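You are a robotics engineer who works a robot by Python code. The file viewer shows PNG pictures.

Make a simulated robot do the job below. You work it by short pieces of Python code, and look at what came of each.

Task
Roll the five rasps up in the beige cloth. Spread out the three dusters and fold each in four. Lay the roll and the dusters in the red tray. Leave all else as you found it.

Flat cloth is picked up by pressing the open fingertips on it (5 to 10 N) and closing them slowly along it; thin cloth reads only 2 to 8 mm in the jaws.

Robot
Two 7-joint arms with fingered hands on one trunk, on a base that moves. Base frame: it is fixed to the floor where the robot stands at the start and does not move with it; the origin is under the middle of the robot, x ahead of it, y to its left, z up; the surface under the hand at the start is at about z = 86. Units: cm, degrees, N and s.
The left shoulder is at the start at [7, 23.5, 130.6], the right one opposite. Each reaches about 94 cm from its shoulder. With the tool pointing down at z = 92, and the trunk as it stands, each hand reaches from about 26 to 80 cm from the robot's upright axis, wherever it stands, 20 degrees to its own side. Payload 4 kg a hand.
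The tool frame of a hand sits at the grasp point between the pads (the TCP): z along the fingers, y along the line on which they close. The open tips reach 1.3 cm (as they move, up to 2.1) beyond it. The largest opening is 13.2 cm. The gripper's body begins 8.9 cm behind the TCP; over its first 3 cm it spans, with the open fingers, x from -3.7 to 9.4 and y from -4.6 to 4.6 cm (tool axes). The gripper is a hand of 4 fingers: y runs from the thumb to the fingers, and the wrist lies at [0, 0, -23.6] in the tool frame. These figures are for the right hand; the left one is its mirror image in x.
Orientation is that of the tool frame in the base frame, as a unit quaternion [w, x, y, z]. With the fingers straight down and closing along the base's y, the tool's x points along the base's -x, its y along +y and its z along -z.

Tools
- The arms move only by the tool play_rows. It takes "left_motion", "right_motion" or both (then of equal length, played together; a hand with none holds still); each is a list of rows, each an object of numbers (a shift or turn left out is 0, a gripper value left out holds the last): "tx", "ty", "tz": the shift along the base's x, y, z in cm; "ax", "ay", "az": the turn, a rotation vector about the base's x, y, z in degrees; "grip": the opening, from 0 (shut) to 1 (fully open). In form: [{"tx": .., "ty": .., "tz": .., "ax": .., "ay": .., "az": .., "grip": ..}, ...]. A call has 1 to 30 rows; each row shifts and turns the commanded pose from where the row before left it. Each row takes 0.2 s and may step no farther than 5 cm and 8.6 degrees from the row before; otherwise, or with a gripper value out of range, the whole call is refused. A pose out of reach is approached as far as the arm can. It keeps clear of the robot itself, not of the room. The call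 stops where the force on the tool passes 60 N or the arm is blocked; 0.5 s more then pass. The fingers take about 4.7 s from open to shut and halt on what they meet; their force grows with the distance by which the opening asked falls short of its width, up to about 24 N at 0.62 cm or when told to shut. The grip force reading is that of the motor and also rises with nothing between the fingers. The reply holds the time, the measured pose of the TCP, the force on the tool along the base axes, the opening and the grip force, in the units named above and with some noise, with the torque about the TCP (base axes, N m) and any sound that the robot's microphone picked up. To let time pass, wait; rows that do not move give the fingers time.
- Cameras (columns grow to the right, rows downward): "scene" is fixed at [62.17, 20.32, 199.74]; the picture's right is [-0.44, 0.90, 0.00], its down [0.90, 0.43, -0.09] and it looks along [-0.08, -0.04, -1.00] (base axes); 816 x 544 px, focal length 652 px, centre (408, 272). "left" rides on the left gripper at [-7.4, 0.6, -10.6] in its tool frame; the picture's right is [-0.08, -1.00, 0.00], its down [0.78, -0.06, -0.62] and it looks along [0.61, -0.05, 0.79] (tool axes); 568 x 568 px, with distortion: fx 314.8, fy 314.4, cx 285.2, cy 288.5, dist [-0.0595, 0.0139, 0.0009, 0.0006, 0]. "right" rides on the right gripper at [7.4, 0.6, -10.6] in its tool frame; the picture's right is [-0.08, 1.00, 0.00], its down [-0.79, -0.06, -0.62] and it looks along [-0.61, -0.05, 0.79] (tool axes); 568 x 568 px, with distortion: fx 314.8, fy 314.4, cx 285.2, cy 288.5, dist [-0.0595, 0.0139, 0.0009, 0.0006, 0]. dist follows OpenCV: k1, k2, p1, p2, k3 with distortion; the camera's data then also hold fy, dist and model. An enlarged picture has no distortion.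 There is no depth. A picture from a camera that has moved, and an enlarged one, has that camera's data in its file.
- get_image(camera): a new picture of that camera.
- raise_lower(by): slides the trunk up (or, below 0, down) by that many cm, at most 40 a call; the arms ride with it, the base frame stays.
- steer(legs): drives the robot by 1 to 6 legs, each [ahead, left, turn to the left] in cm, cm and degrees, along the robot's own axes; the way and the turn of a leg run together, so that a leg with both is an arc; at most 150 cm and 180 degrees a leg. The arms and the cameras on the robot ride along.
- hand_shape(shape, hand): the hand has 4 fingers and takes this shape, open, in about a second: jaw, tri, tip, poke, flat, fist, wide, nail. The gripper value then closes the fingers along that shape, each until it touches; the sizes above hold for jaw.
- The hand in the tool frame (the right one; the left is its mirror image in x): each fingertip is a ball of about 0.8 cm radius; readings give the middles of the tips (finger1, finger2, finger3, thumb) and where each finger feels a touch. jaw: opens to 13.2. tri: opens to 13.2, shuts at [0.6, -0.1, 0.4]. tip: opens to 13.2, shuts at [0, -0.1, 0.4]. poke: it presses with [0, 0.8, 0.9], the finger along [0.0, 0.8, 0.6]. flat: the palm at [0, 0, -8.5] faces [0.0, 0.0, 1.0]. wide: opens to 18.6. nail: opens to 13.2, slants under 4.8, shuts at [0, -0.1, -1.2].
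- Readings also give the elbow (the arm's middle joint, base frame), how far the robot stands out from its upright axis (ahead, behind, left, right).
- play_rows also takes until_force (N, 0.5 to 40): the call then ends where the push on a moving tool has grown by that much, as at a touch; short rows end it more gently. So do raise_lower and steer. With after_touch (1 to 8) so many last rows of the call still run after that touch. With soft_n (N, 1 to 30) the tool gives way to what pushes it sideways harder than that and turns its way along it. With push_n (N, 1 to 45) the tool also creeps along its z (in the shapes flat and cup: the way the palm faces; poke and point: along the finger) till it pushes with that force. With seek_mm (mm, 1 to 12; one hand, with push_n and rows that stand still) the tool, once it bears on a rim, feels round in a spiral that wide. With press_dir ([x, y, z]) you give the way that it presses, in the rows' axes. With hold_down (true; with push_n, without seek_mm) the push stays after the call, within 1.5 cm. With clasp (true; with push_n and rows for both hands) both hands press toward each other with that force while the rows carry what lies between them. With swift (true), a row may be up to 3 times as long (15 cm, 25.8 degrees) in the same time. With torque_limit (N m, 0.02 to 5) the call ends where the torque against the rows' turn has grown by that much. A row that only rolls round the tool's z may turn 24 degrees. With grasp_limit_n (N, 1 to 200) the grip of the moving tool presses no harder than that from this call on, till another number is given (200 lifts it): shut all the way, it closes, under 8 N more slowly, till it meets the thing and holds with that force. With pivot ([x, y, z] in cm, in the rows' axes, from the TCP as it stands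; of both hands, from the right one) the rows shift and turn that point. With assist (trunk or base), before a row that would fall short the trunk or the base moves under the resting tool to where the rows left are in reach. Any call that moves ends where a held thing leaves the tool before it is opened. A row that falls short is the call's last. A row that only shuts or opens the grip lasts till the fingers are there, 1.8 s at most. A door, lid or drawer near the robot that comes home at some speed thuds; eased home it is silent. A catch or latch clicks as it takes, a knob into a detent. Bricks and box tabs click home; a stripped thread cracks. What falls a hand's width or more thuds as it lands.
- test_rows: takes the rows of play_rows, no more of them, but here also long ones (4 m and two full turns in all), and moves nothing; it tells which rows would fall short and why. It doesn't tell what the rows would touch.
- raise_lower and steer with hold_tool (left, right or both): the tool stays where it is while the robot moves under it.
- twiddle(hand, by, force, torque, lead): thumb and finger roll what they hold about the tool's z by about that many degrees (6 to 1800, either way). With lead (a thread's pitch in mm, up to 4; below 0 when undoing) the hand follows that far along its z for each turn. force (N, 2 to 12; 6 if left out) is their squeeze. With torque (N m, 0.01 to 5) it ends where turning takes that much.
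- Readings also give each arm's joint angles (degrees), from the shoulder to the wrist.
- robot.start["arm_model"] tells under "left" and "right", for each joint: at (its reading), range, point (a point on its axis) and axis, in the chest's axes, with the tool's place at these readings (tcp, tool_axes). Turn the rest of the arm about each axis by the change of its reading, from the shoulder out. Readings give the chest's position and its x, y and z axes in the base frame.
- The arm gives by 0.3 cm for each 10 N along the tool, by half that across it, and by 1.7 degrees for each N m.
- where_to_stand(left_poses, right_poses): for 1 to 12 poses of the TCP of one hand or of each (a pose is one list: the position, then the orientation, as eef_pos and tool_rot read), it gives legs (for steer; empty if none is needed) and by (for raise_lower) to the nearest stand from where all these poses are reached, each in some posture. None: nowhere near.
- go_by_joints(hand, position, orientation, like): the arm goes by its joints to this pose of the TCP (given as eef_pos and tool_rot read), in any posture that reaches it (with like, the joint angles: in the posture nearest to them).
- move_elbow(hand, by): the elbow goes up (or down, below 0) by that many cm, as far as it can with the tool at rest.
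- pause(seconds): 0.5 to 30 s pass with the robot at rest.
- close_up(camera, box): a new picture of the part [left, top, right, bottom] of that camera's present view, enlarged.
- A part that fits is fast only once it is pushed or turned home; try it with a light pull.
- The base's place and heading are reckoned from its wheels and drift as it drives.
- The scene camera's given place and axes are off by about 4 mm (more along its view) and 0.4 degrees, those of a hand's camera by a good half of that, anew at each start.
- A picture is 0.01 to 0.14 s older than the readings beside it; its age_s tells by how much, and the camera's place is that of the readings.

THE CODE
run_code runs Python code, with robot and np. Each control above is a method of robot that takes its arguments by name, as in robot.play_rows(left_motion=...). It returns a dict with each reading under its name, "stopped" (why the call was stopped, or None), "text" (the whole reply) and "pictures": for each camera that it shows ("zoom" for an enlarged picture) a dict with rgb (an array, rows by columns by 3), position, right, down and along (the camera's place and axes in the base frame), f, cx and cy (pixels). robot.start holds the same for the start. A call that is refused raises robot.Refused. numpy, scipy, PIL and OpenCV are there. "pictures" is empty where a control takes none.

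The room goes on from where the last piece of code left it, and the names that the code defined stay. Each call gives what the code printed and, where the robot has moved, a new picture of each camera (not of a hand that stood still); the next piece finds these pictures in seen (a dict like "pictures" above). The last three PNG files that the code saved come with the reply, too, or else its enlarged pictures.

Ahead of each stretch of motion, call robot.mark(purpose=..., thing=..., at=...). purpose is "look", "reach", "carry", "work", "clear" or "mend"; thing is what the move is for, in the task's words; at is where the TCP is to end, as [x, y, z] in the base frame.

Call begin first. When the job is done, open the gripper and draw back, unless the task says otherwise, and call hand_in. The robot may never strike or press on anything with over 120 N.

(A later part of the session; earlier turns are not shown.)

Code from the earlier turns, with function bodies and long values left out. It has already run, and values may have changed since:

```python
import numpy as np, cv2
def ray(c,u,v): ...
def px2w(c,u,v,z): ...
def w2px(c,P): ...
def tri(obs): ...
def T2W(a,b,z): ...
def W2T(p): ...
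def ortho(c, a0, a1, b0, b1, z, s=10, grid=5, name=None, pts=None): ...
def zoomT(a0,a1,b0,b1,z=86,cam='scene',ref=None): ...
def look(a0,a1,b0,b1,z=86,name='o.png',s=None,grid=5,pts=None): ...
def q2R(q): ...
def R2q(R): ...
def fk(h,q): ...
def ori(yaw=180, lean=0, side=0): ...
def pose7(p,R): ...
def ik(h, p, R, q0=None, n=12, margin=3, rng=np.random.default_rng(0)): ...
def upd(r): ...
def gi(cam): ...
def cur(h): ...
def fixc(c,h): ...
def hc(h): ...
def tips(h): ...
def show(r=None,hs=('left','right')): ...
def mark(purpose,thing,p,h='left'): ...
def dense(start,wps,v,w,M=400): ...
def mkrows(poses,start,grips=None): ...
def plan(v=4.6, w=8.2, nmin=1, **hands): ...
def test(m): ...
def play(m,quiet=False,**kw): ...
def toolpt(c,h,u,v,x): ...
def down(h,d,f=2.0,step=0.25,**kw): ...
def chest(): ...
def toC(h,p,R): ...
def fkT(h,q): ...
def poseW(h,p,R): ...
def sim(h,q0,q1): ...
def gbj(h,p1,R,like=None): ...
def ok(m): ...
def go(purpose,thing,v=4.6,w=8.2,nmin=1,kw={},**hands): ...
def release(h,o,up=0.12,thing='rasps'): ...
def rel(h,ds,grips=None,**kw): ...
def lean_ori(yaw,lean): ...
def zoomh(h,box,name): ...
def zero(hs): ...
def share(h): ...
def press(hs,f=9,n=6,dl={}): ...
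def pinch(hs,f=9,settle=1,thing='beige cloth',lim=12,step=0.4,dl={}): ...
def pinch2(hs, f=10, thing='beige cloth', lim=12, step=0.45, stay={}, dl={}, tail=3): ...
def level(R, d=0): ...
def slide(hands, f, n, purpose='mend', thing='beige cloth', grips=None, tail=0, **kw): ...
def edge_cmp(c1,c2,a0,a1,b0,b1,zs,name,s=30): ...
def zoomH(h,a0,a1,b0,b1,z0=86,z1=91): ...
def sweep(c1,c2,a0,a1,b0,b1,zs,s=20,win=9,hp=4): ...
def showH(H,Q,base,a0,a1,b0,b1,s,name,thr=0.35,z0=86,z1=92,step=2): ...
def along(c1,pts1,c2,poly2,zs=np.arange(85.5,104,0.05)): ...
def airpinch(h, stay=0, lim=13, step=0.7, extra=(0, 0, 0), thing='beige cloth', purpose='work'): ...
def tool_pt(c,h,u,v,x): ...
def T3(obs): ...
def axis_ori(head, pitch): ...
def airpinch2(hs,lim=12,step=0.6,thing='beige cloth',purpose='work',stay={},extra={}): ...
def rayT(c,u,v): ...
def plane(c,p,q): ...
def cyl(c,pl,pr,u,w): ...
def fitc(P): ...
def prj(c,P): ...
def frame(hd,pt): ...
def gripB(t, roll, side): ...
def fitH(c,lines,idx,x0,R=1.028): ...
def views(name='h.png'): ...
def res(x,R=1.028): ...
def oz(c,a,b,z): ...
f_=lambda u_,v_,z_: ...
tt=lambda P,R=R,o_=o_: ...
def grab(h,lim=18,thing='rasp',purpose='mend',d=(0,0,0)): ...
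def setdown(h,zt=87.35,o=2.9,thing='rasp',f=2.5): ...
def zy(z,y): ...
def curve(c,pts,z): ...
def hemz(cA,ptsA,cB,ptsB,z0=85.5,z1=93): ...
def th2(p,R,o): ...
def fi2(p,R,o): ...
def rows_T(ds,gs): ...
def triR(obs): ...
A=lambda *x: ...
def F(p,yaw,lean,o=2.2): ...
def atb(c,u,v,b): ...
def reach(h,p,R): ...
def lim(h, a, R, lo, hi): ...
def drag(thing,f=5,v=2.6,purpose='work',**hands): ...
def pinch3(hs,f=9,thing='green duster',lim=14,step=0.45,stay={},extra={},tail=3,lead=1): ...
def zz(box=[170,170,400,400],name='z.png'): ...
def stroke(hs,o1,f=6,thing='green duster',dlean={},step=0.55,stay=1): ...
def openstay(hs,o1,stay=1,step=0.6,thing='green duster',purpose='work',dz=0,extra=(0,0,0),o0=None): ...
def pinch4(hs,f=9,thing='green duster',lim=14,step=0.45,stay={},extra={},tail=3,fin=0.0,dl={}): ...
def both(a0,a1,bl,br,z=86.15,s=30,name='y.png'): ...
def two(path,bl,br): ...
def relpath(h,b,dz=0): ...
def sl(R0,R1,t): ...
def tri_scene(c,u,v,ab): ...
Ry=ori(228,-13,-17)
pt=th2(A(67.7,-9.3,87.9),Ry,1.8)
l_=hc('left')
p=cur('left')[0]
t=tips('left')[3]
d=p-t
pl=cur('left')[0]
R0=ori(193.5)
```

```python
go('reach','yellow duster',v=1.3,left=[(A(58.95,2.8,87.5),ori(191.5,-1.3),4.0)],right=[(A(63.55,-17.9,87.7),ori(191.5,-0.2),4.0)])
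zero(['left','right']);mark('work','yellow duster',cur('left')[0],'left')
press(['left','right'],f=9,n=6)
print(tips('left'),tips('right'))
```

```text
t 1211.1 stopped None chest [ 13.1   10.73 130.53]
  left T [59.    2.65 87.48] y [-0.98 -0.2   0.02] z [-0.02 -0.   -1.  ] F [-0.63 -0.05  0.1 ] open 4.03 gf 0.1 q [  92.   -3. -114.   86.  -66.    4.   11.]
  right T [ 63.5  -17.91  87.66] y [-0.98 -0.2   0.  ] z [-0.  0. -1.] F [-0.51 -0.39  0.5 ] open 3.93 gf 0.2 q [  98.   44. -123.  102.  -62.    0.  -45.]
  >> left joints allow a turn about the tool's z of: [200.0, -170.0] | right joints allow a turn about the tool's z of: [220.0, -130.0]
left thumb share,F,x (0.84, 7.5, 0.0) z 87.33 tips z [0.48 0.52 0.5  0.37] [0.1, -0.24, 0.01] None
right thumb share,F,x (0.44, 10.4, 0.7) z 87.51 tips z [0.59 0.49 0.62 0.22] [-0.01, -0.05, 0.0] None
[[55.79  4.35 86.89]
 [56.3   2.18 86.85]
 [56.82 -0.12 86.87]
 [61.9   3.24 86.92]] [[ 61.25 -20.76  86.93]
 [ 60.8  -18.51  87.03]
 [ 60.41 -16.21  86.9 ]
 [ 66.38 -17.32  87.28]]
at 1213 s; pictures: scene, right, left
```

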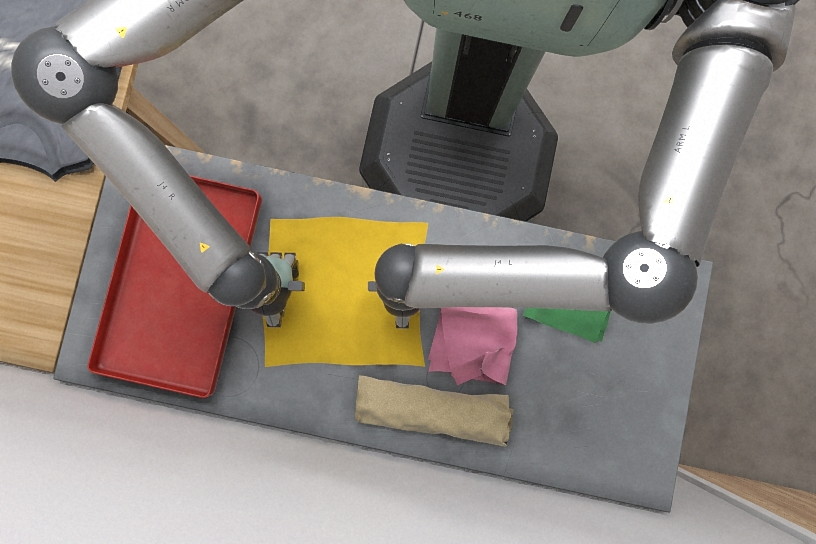

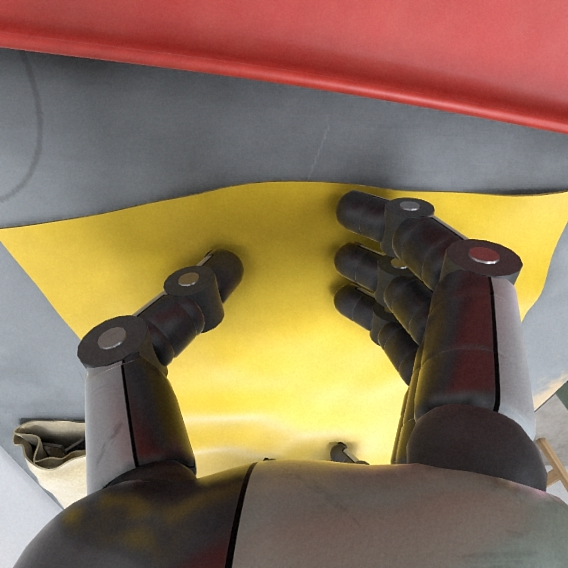

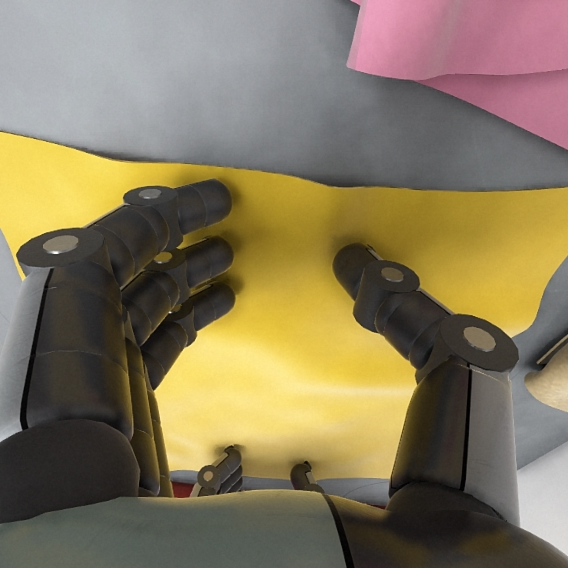

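```python
pinch4(['left','right'],f=9,thing='yellow duster',stay={'left':-1,'right':-1},fin=0.0,dl={'left':-0.3,'right':0.3})
zz((100,100,470,470),'z.png');c,_=look(42,80,-28,12,name='o.png',grid=2)
```

```text
t 1215.4 stopped None chest [ 13.01  10.81 130.55]
  left T [57.44  2.29 87.13] y [-0.98 -0.2   0.02] z [-0.02 -0.   -1.  ] F [ 2.32  1.5  11.6 ] open 0.99 gf 14.2 q [  91.   -3. -113.   88.  -66.    2.   13.]
  right T [ 61.99 -18.23  87.32] y [-0.98 -0.2  -0.  ] z [ 0.  0. -1.] F [ 1.75 -0.42  9.3 ] open 0.82 gf 14.0 q [  98.   46. -123.  105.  -62.   -2.  -44.]
  >> left_mean force: [1.91, 1.64, 10.91] | right_mean force: [1.76, 0.0, 9.77] | left joints allow a turn about the tool's z of: [200.0, -160.0] | right joints allow a turn about the tool's z of: [220.0, -130.0]
left [[-2.28, 0.66, 0.19], [0.03, 1.04, 0.25], [2.28, 0.59, 0.29], [0.09, -0.69, 0.06]]
right [[2.26, 0.65, 0.28], [0.01, 1.07, 0.38], [-2.25, 0.62, 0.21], [0.07, -0.74, -0.02]]
at 1216 s; pictures: scene, right, left, z.png, o.png
```

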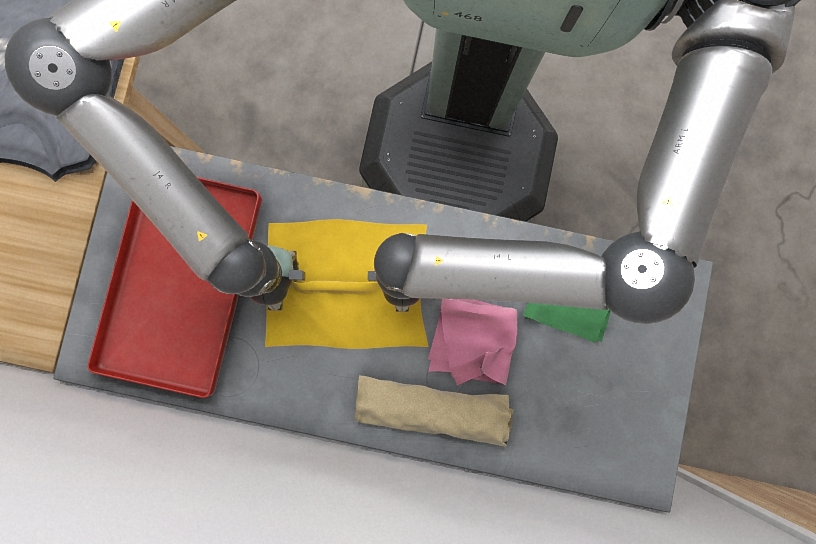

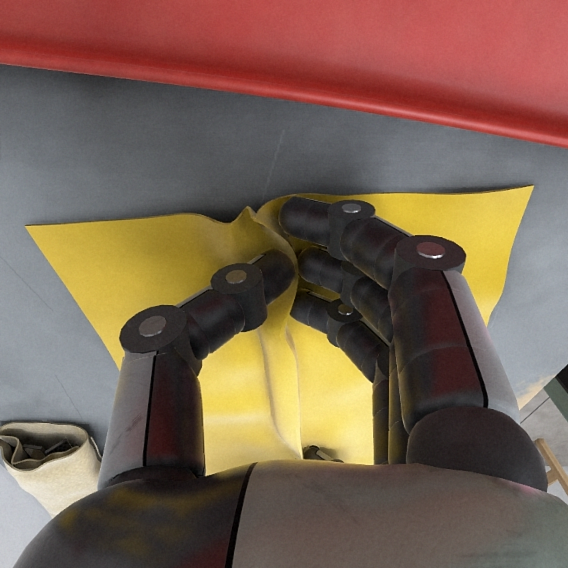

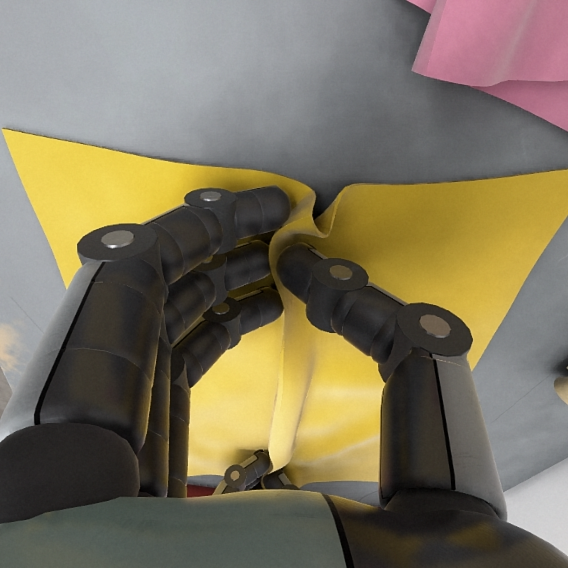

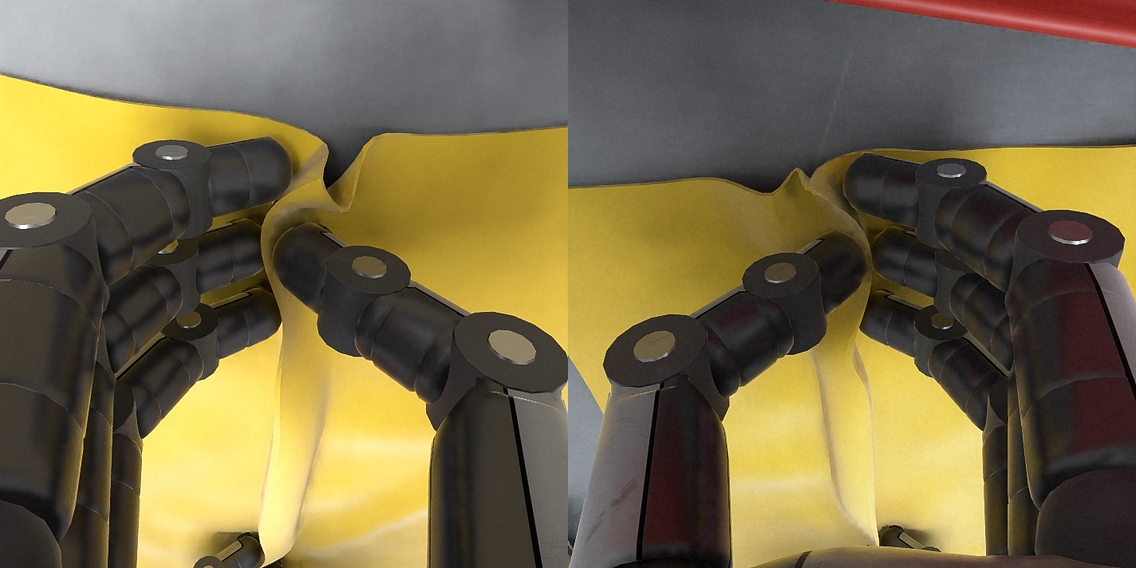

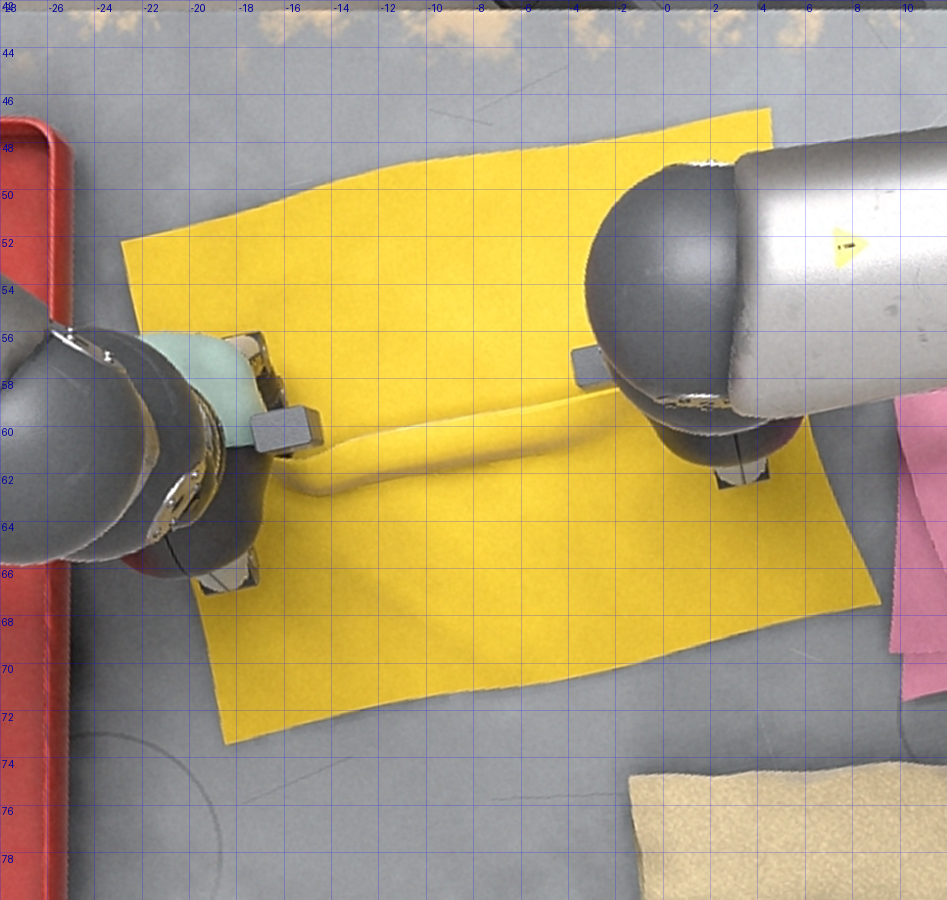

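```python
def two2(path,cb,L=21.1):
    Lf=[];Rt=[]
    for a,z,yaw,lean in path:
        t=np.radians(yaw-180);u=np.array([-np.sin(t),np.cos(t),0])*L/2;c=A(a,cb,z)
        Lf.append((c+u,ori(yaw,lean),None));Rt.append((c-u+A(0.1,0,0.15),ori(yaw,lean),None))
    return dict(left=Lf,right=Rt)
go('work','yellow duster',v=2.2,**two2([(60,89.5,192,0),(62.5,95,188,4),(66.8,100.6,180,14)],-8.0))
zz((60,40,510,490),'z.png');c,_=look(42,80,-28,12,name='o.png',grid=2)
```

```text
t 1218.2 stopped None chest [ 13.1   10.73 130.46]
  left T [ 66.63   2.53 100.24] y [-0.97  0.   -0.25] z [ 0.25  0.   -0.97] F [-0.31 -0.85  0.1 ] open 0.1 gf 14.4 q [ 107.   -2. -110.   91.  -70.    2.    2.]
  right T [ 66.72 -18.66 100.38] y [-0.97 -0.   -0.23] z [ 0.23 -0.01 -0.97] F [-0.39  0.09  0.3 ] open 0.27 gf 14.4 q [ 112.   52. -117.  114.  -70.   -4.  -29.]
  >> left joints allow a turn about the tool's z of: [190.0, -170.0] | right joints allow a turn about the tool's z of: [200.0, -150.0]
at 1219 s; pictures: scene, right, left, z.png, o.png
```

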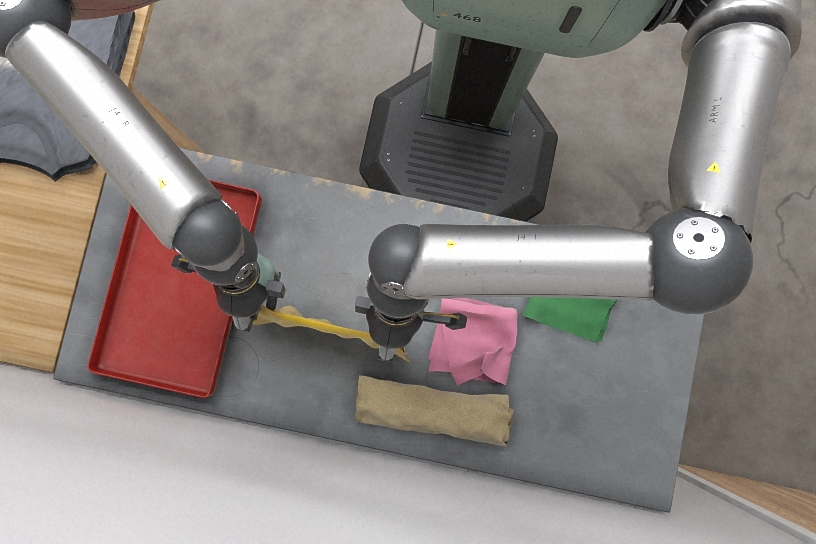

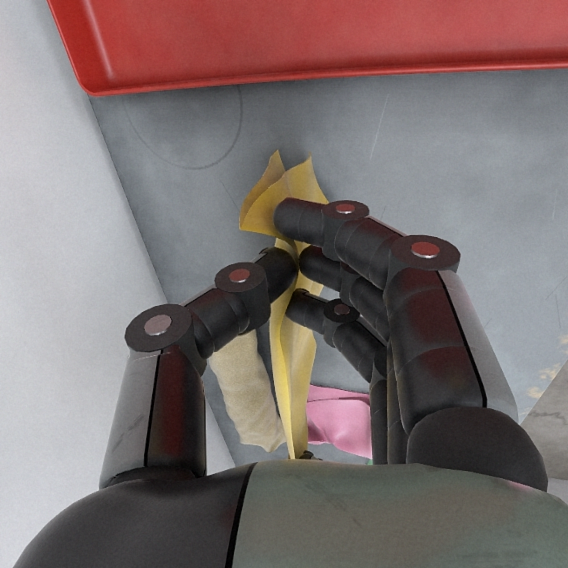

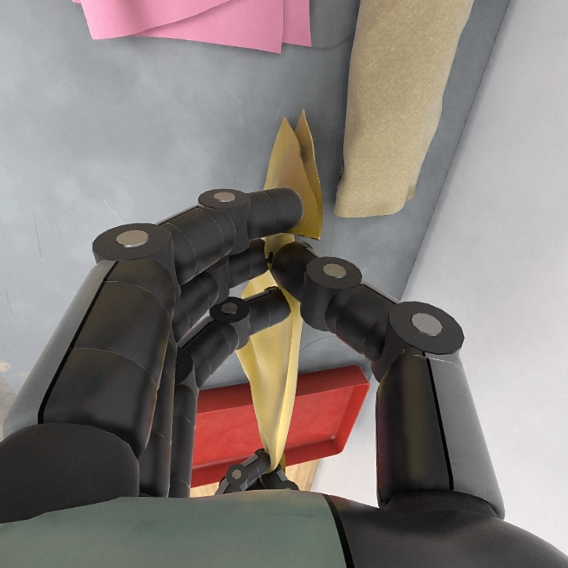

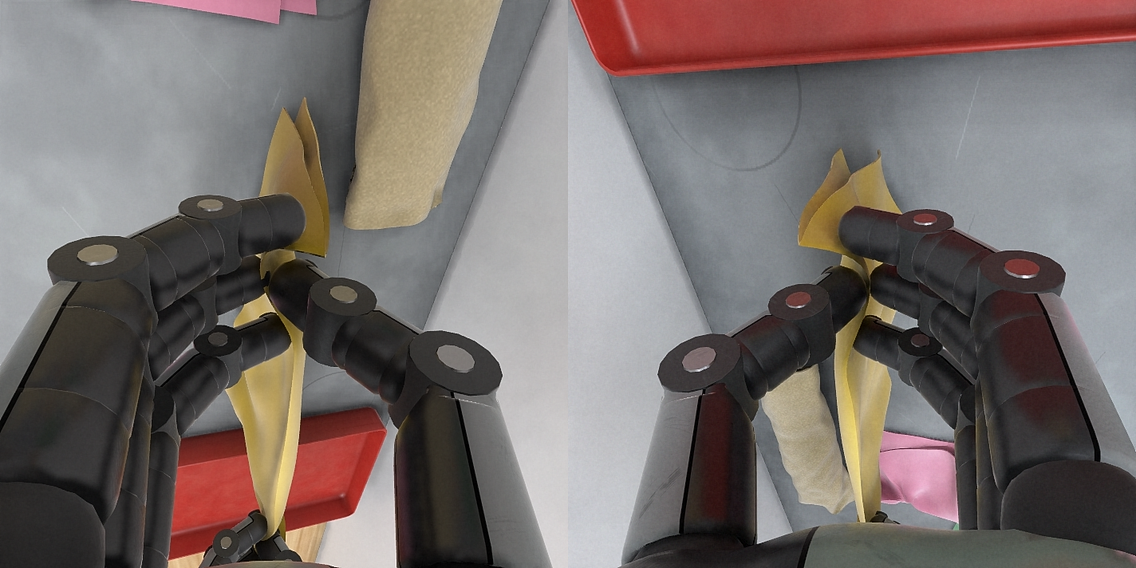

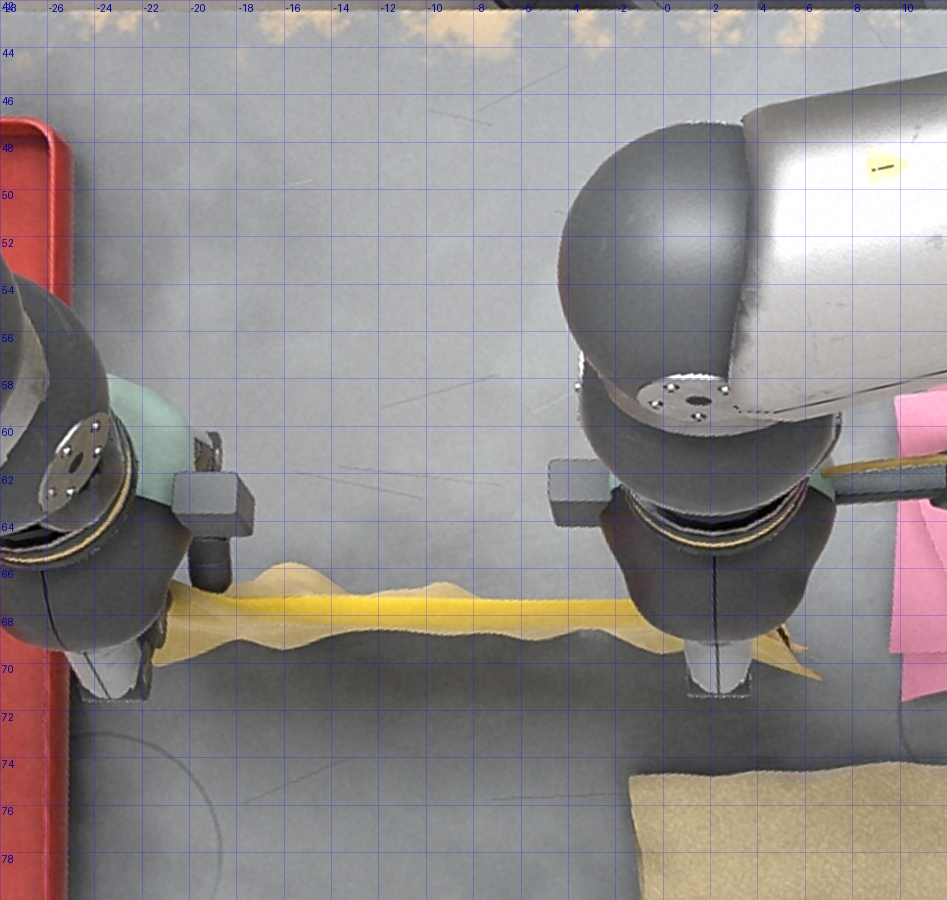

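```python
go('work','yellow duster',v=1.8,**two2([(66.4,98.3,180,19),(62.5,96.2,180,20),(55.8,91.2,180,20),(52.3,88.2,180,20)],-8.0))
zz((60,40,510,490),'z.png');c,_=look(42,80,-28,12,name='o.png',grid=2)
```

```text
t 1222.8 stopped None chest [ 12.99  10.7  130.34]
  left T [52.23  2.56 88.23] y [-0.94  0.   -0.34] z [ 0.34 -0.01 -0.94] F [-0.12 -0.07  0.2 ] open 0.1 gf 13.7 q [  95.  -11. -117.  110.  -72.  -23.   31.]
  right T [ 52.28 -18.49  88.31] y [-0.94  0.   -0.34] z [ 0.34  0.01 -0.94] F [-0.17  0.56  1.2 ] open 0.27 gf 13.9 q [  93.   65. -124.  137.  -57.  -39.  -28.]
  >> left joints allow a turn about the tool's z of: [130.0, -140.0] | right joints allow a turn about the tool's z of: [200.0, -140.0]
at 1223 s; pictures: scene, right, left, z.png, o.png
```

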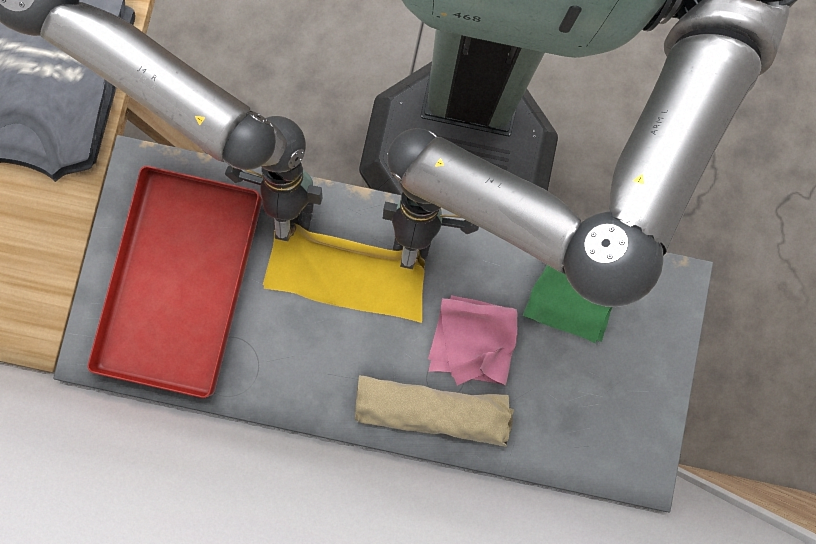

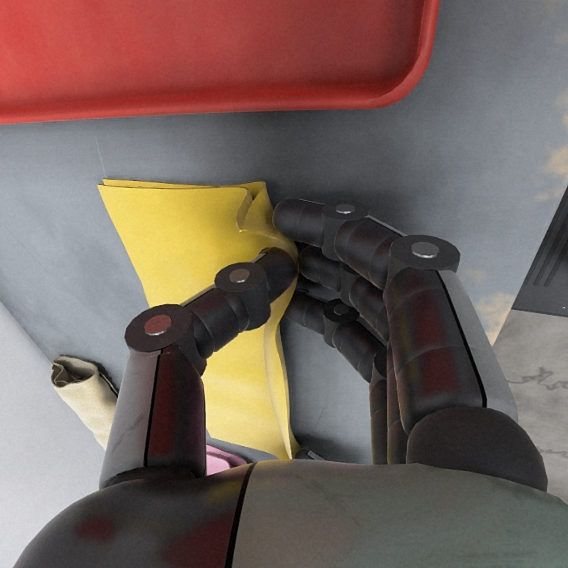

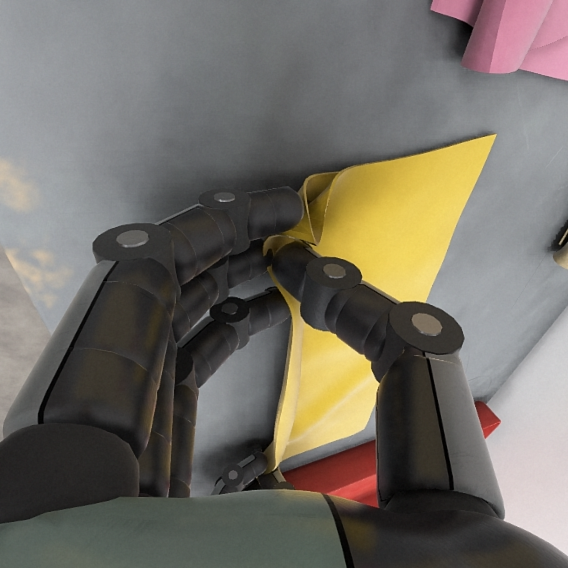

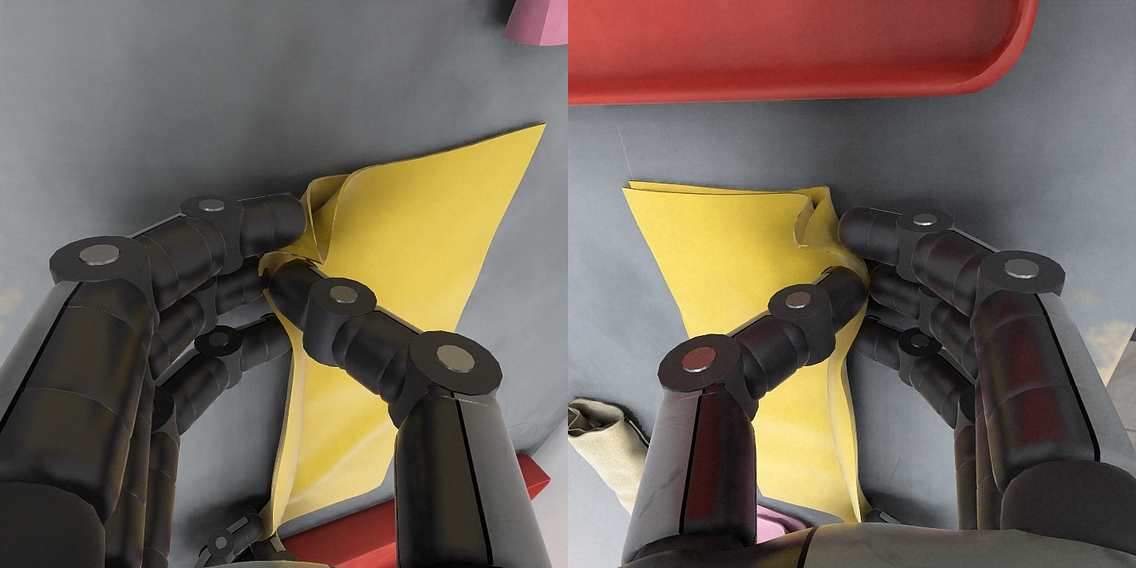

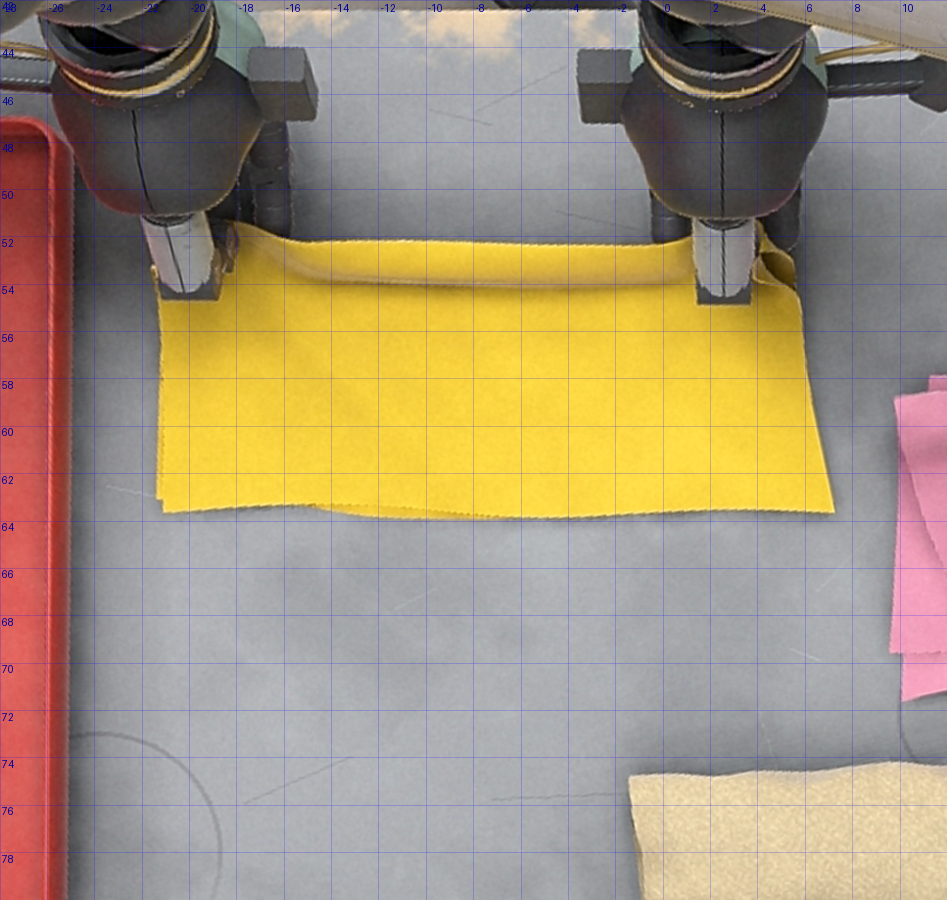

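```python
go('clear','yellow duster',v=0.8,w=3,nmin=9,left=relpath('left',2.6),right=relpath('right',-18.5,0.12))
zz((60,40,510,490),'z.png');c,_=look(42,80,-28,12,name='o.png',grid=2)
```

```text
t 1225.0 stopped None chest [ 13.02  10.69 130.38]
  left T [47.34  2.59 88.22] y [-1.   -0.   -0.08] z [ 0.08  0.   -1.  ] F [-0.29  0.07  0.3 ] open 3.5 gf 0.1 q [  93.   -7. -113.  110.  -69.  -10.   25.]
  right T [ 47.64 -18.56  88.43] y [-1.   -0.   -0.09] z [ 0.09 -0.   -1.  ] F [0.07 0.29 1.3 ] open 3.64 gf 0.1 q [  96.   62. -122.  137.  -67.  -22.  -20.]
  >> left joints allow a turn about the tool's z of: [200.0, -150.0] | right joints allow a turn about the tool's z of: [190.0, -150.0]
at 1225 s; pictures: scene, right, left, z.png, o.png
```

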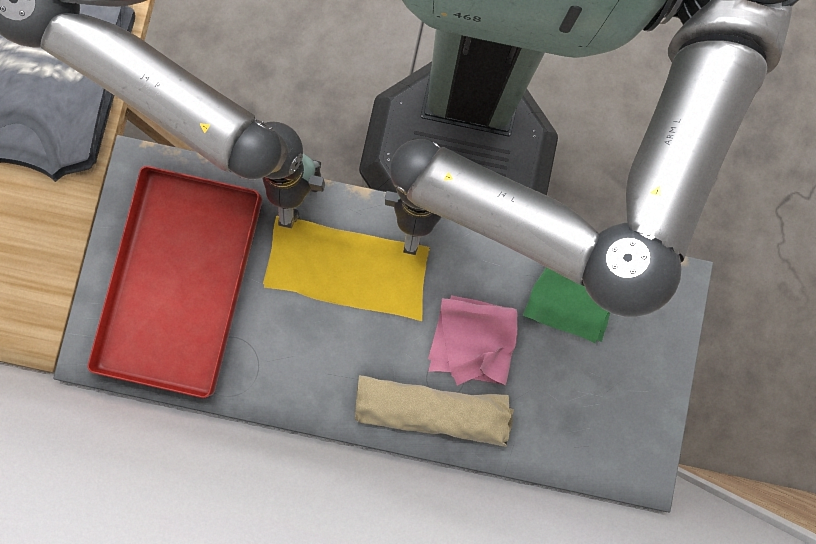

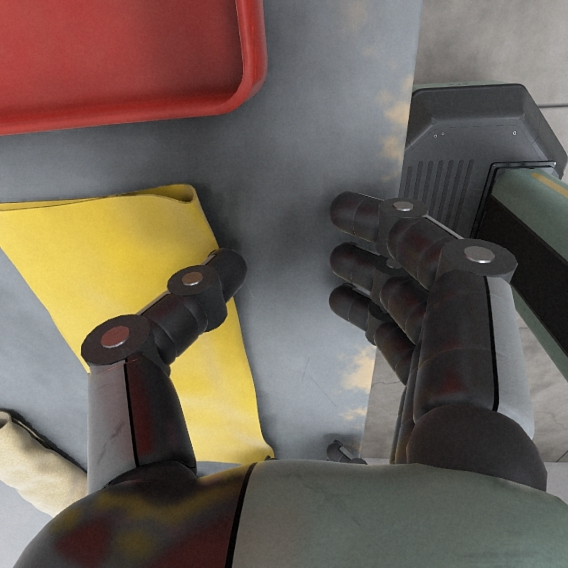

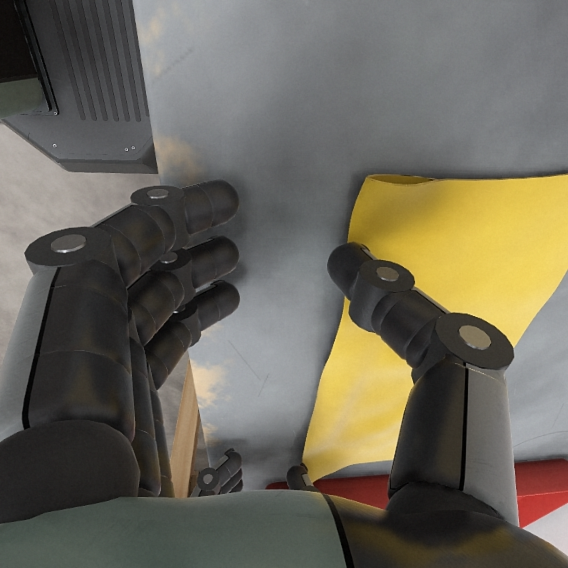

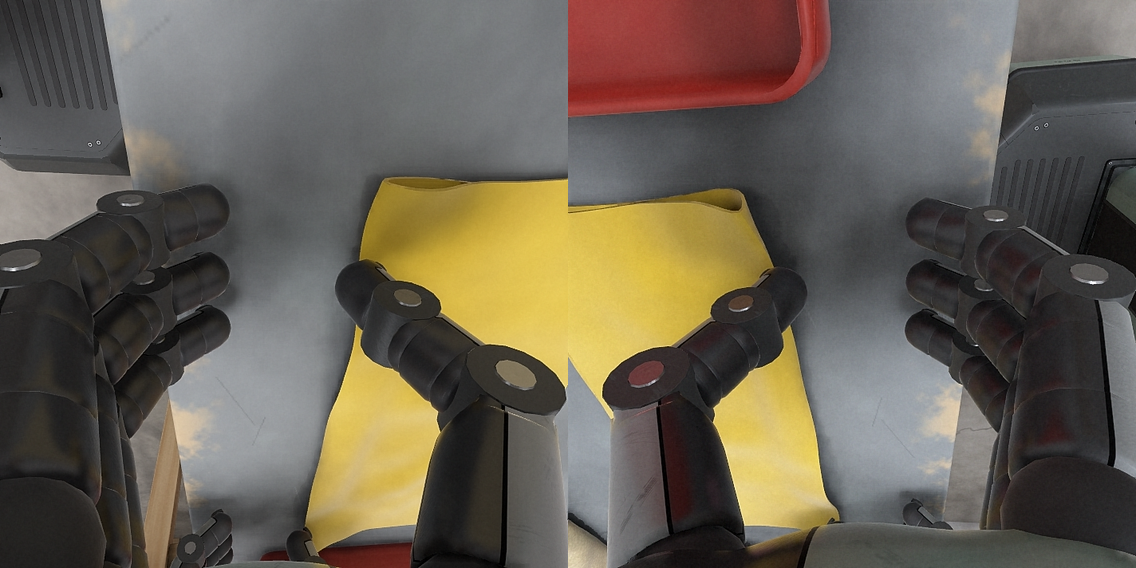

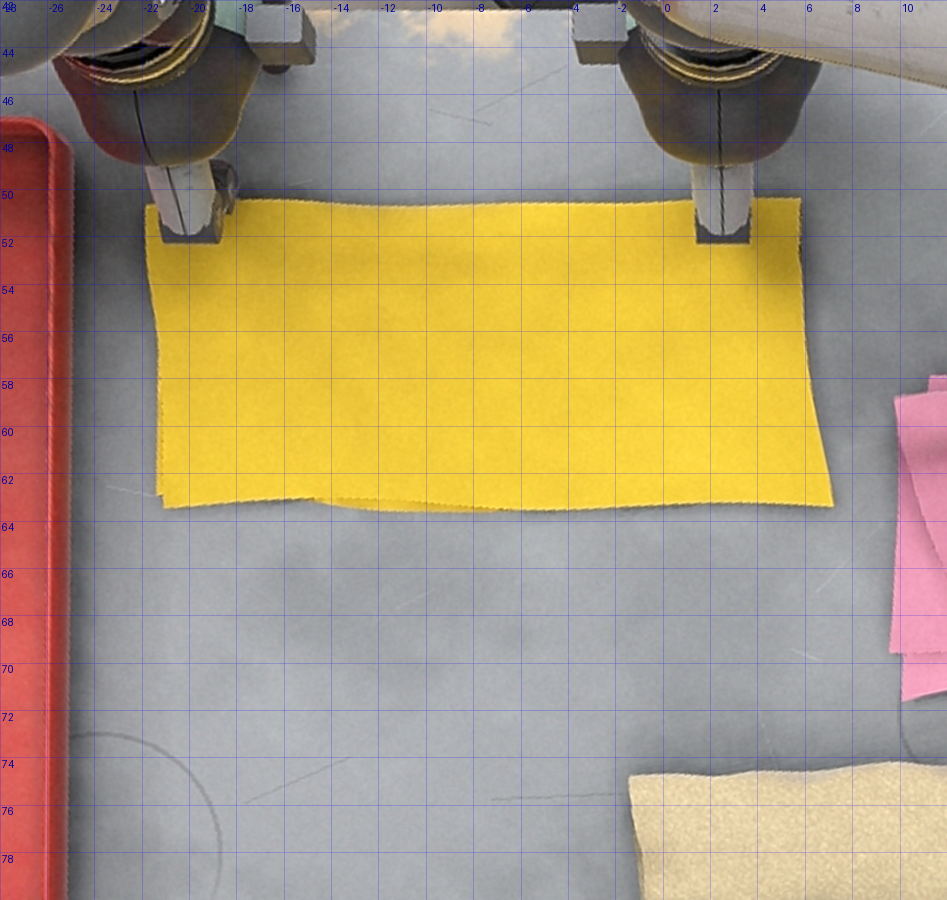

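```python
pl=cur('left')[0];pr=cur('right')[0]
go('reach','yellow duster',right=[(pr+A(0,0.3,2.8),ori(175,3),4.4),(A(53,-12,93),ori(130,0),4.4),(A(57.0,-7.65,90.0),ori(90,0,0.0),4.4)],
   left=[(pl+A(0,0.5,3),ori(175,3),None),(A(56,16,95),ori(130,0),None),(A(63.5,23,94),ori(90),4.0)])
r_=hc('right');ortho(r_,47,67,-26,10,86.3,s=28,grid=2,name='y.png',pts=[t[:2] for t in tips('right')]);print(tips('right'))
c,_=look(44,72,-26,10,name='o.png',grid=2)
```

```text
t 1228.7 stopped None chest [ 13.11  10.9  130.56]
  right T [56.96 -7.65 90.05] y [0. 1. 0.] z [-0.  0. -1.] F [-0.29  0.07  1.1 ] open 4.39 gf 0.2 q [  93.   38. -111.  116.  -72.   -6.   77.]
  left T [63.54 23.07 94.05] y [ 0.  1. -0.] z [ 0. -0. -1.] F [-0.34 -0.12 -0.1 ] open 3.88 gf 0.0 q [ 110.   24. -127.  106.  -58.    9. -101.]
  >> left joints allow a turn about the tool's z of: [80.0, -280.0] | right joints allow a turn about the tool's z of: [90.0, -260.0]
[[ 54.69  -4.6   89.53]
 [ 57.    -4.7   89.57]
 [ 59.2   -4.64  89.5 ]
 [ 56.97 -10.8   89.8 ]]
at 1229 s; pictures: scene, right, left, y.png, o.png
```

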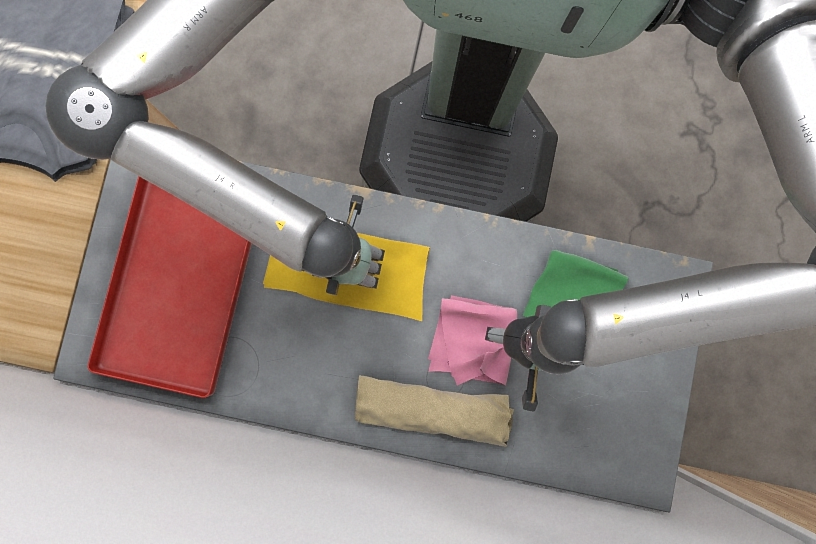

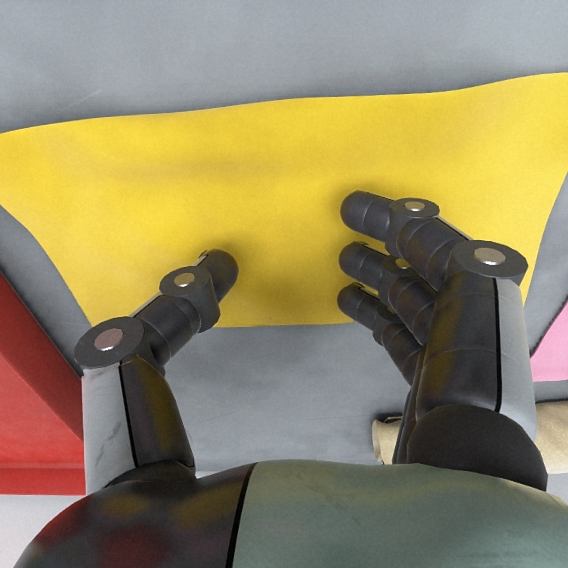

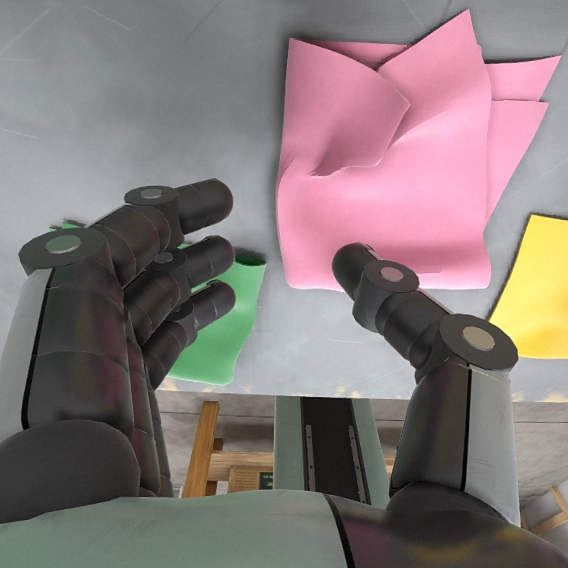

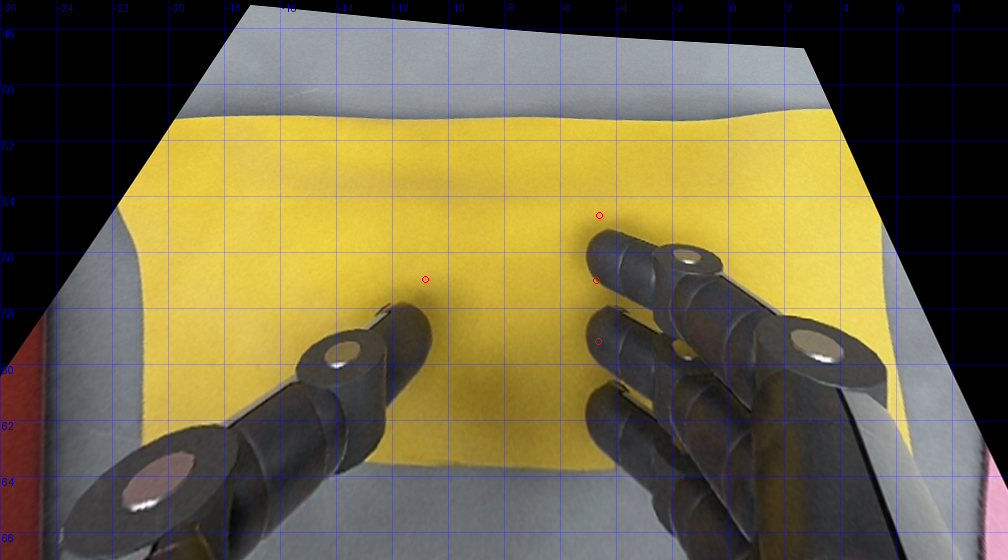

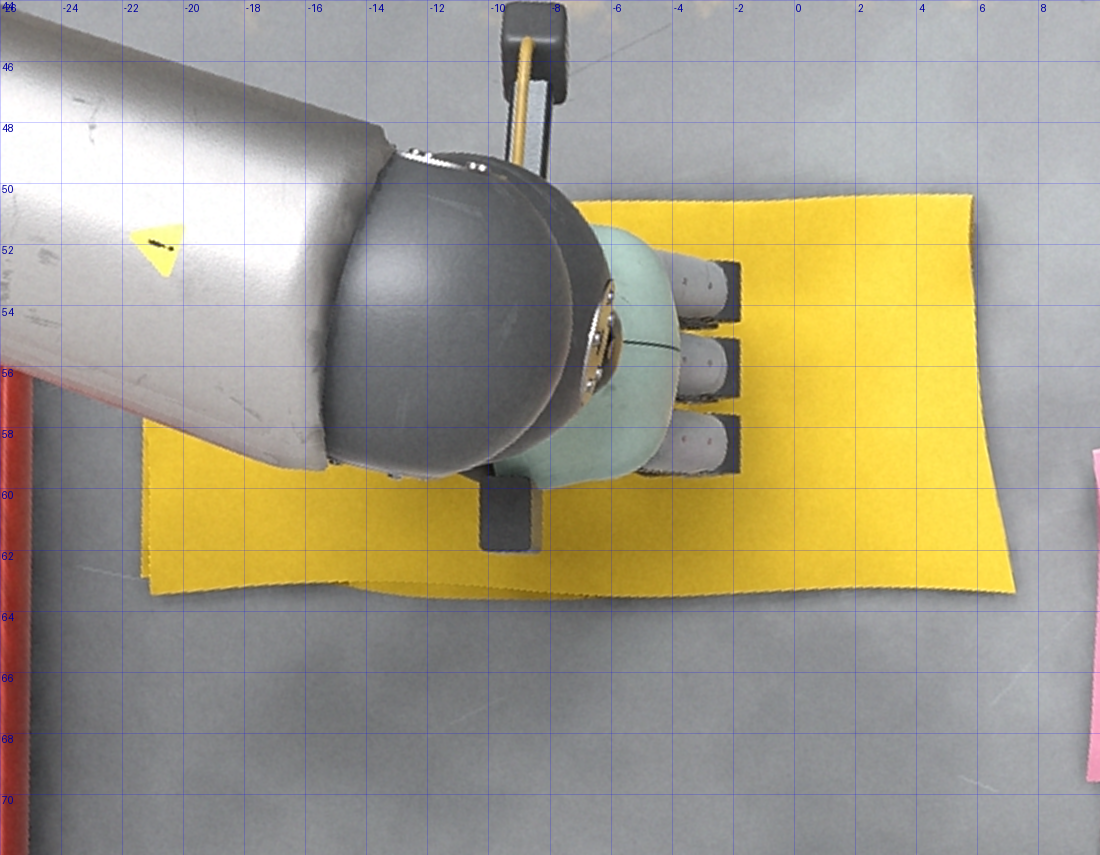

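```python
go('reach','yellow duster',v=1.5,right=[(A(56.7,-7.6,87.8),ori(90,0,0.5),4.4)])
zero(['right'])
mark('work','yellow duster',cur('right')[0],'right')
press(['right'],f=9,n=6)
print(tips('right'))
```

```text
t 1229.8 stopped None chest [ 13.1   10.91 130.6 ]
  right T [56.63 -7.55 87.77] y [0. 1. 0.] z [-0.  0. -1.] F [-0.53 -0.49  1.3 ] open 4.39 gf 0.1 q [  91.   37. -113.  115.  -69.   -8.   76.]
  >> right joints allow a turn about the tool's z of: [100.0, -250.0]
right thumb share,F,x (0.39, 6.9, -0.3) z 87.56 tips z [0.53 0.49 0.47 0.28] [0.13, -0.07, 0.02] None
[[ 54.39  -4.5   87.05]
 [ 56.7   -4.59  87.09]
 [ 58.96  -4.62  87.12]
 [ 56.67 -10.79  87.25]]
at 1231 s; pictures: scene, right
```

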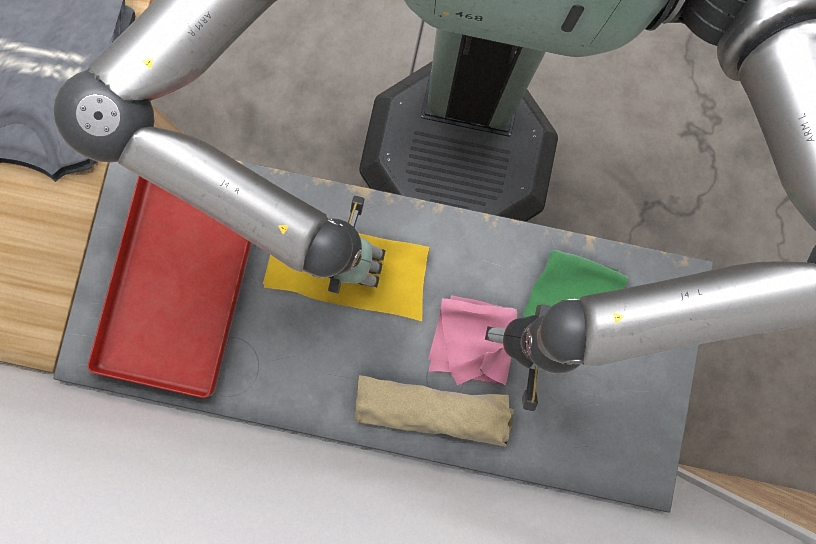

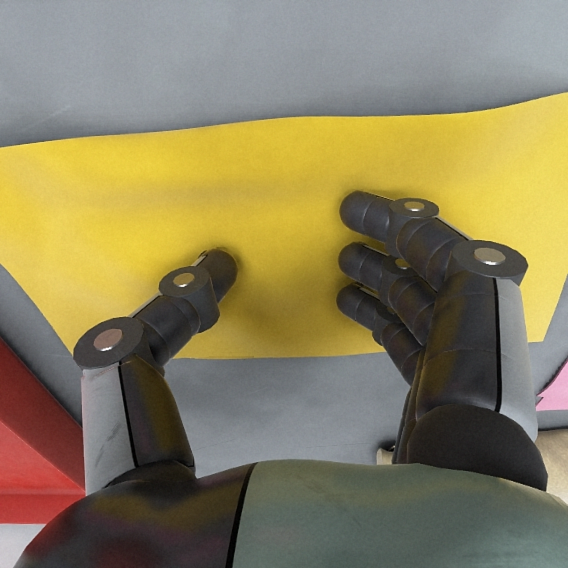

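```python
pinch4(['right'],f=9,thing='yellow duster',stay={'right':0},fin=0.12,lim=12,dl={'right':0.3})
print(tips('right'))
rz=zoomh('right',(60,20,510,470),'z.png');look(44,72,-26,10,name='o.png',grid=2)
```

```text
t 1235.3 stopped None chest [ 13.    10.95 130.59]
  right T [56.74 -7.46 87.42] y [-0.    1.    0.01] z [ 0.    0.01 -1.  ] F [-0.78  1.01 10.  ] open 1.16 gf 11.7 q [  90.   37. -113.  114.  -68.   -9.   75.]
  >> left_mean force: [-0.44, -0.06, -0.01] | right_mean force: [-0.8, 0.67, 8.36] | right joints allow a turn about the tool's z of: [100.0, -250.0]
right [[2.28, 0.81, 0.26], [0.01, 1.26, 0.36], [-2.33, 0.9, 0.27], [0.03, -0.92, 0.13]]
[[54.46 -6.65 87.16]
 [56.73 -6.2  87.07]
 [59.07 -6.55 87.17]
 [56.71 -8.38 87.28]]
at 1235 s; pictures: scene, right, z.png, o.png
```

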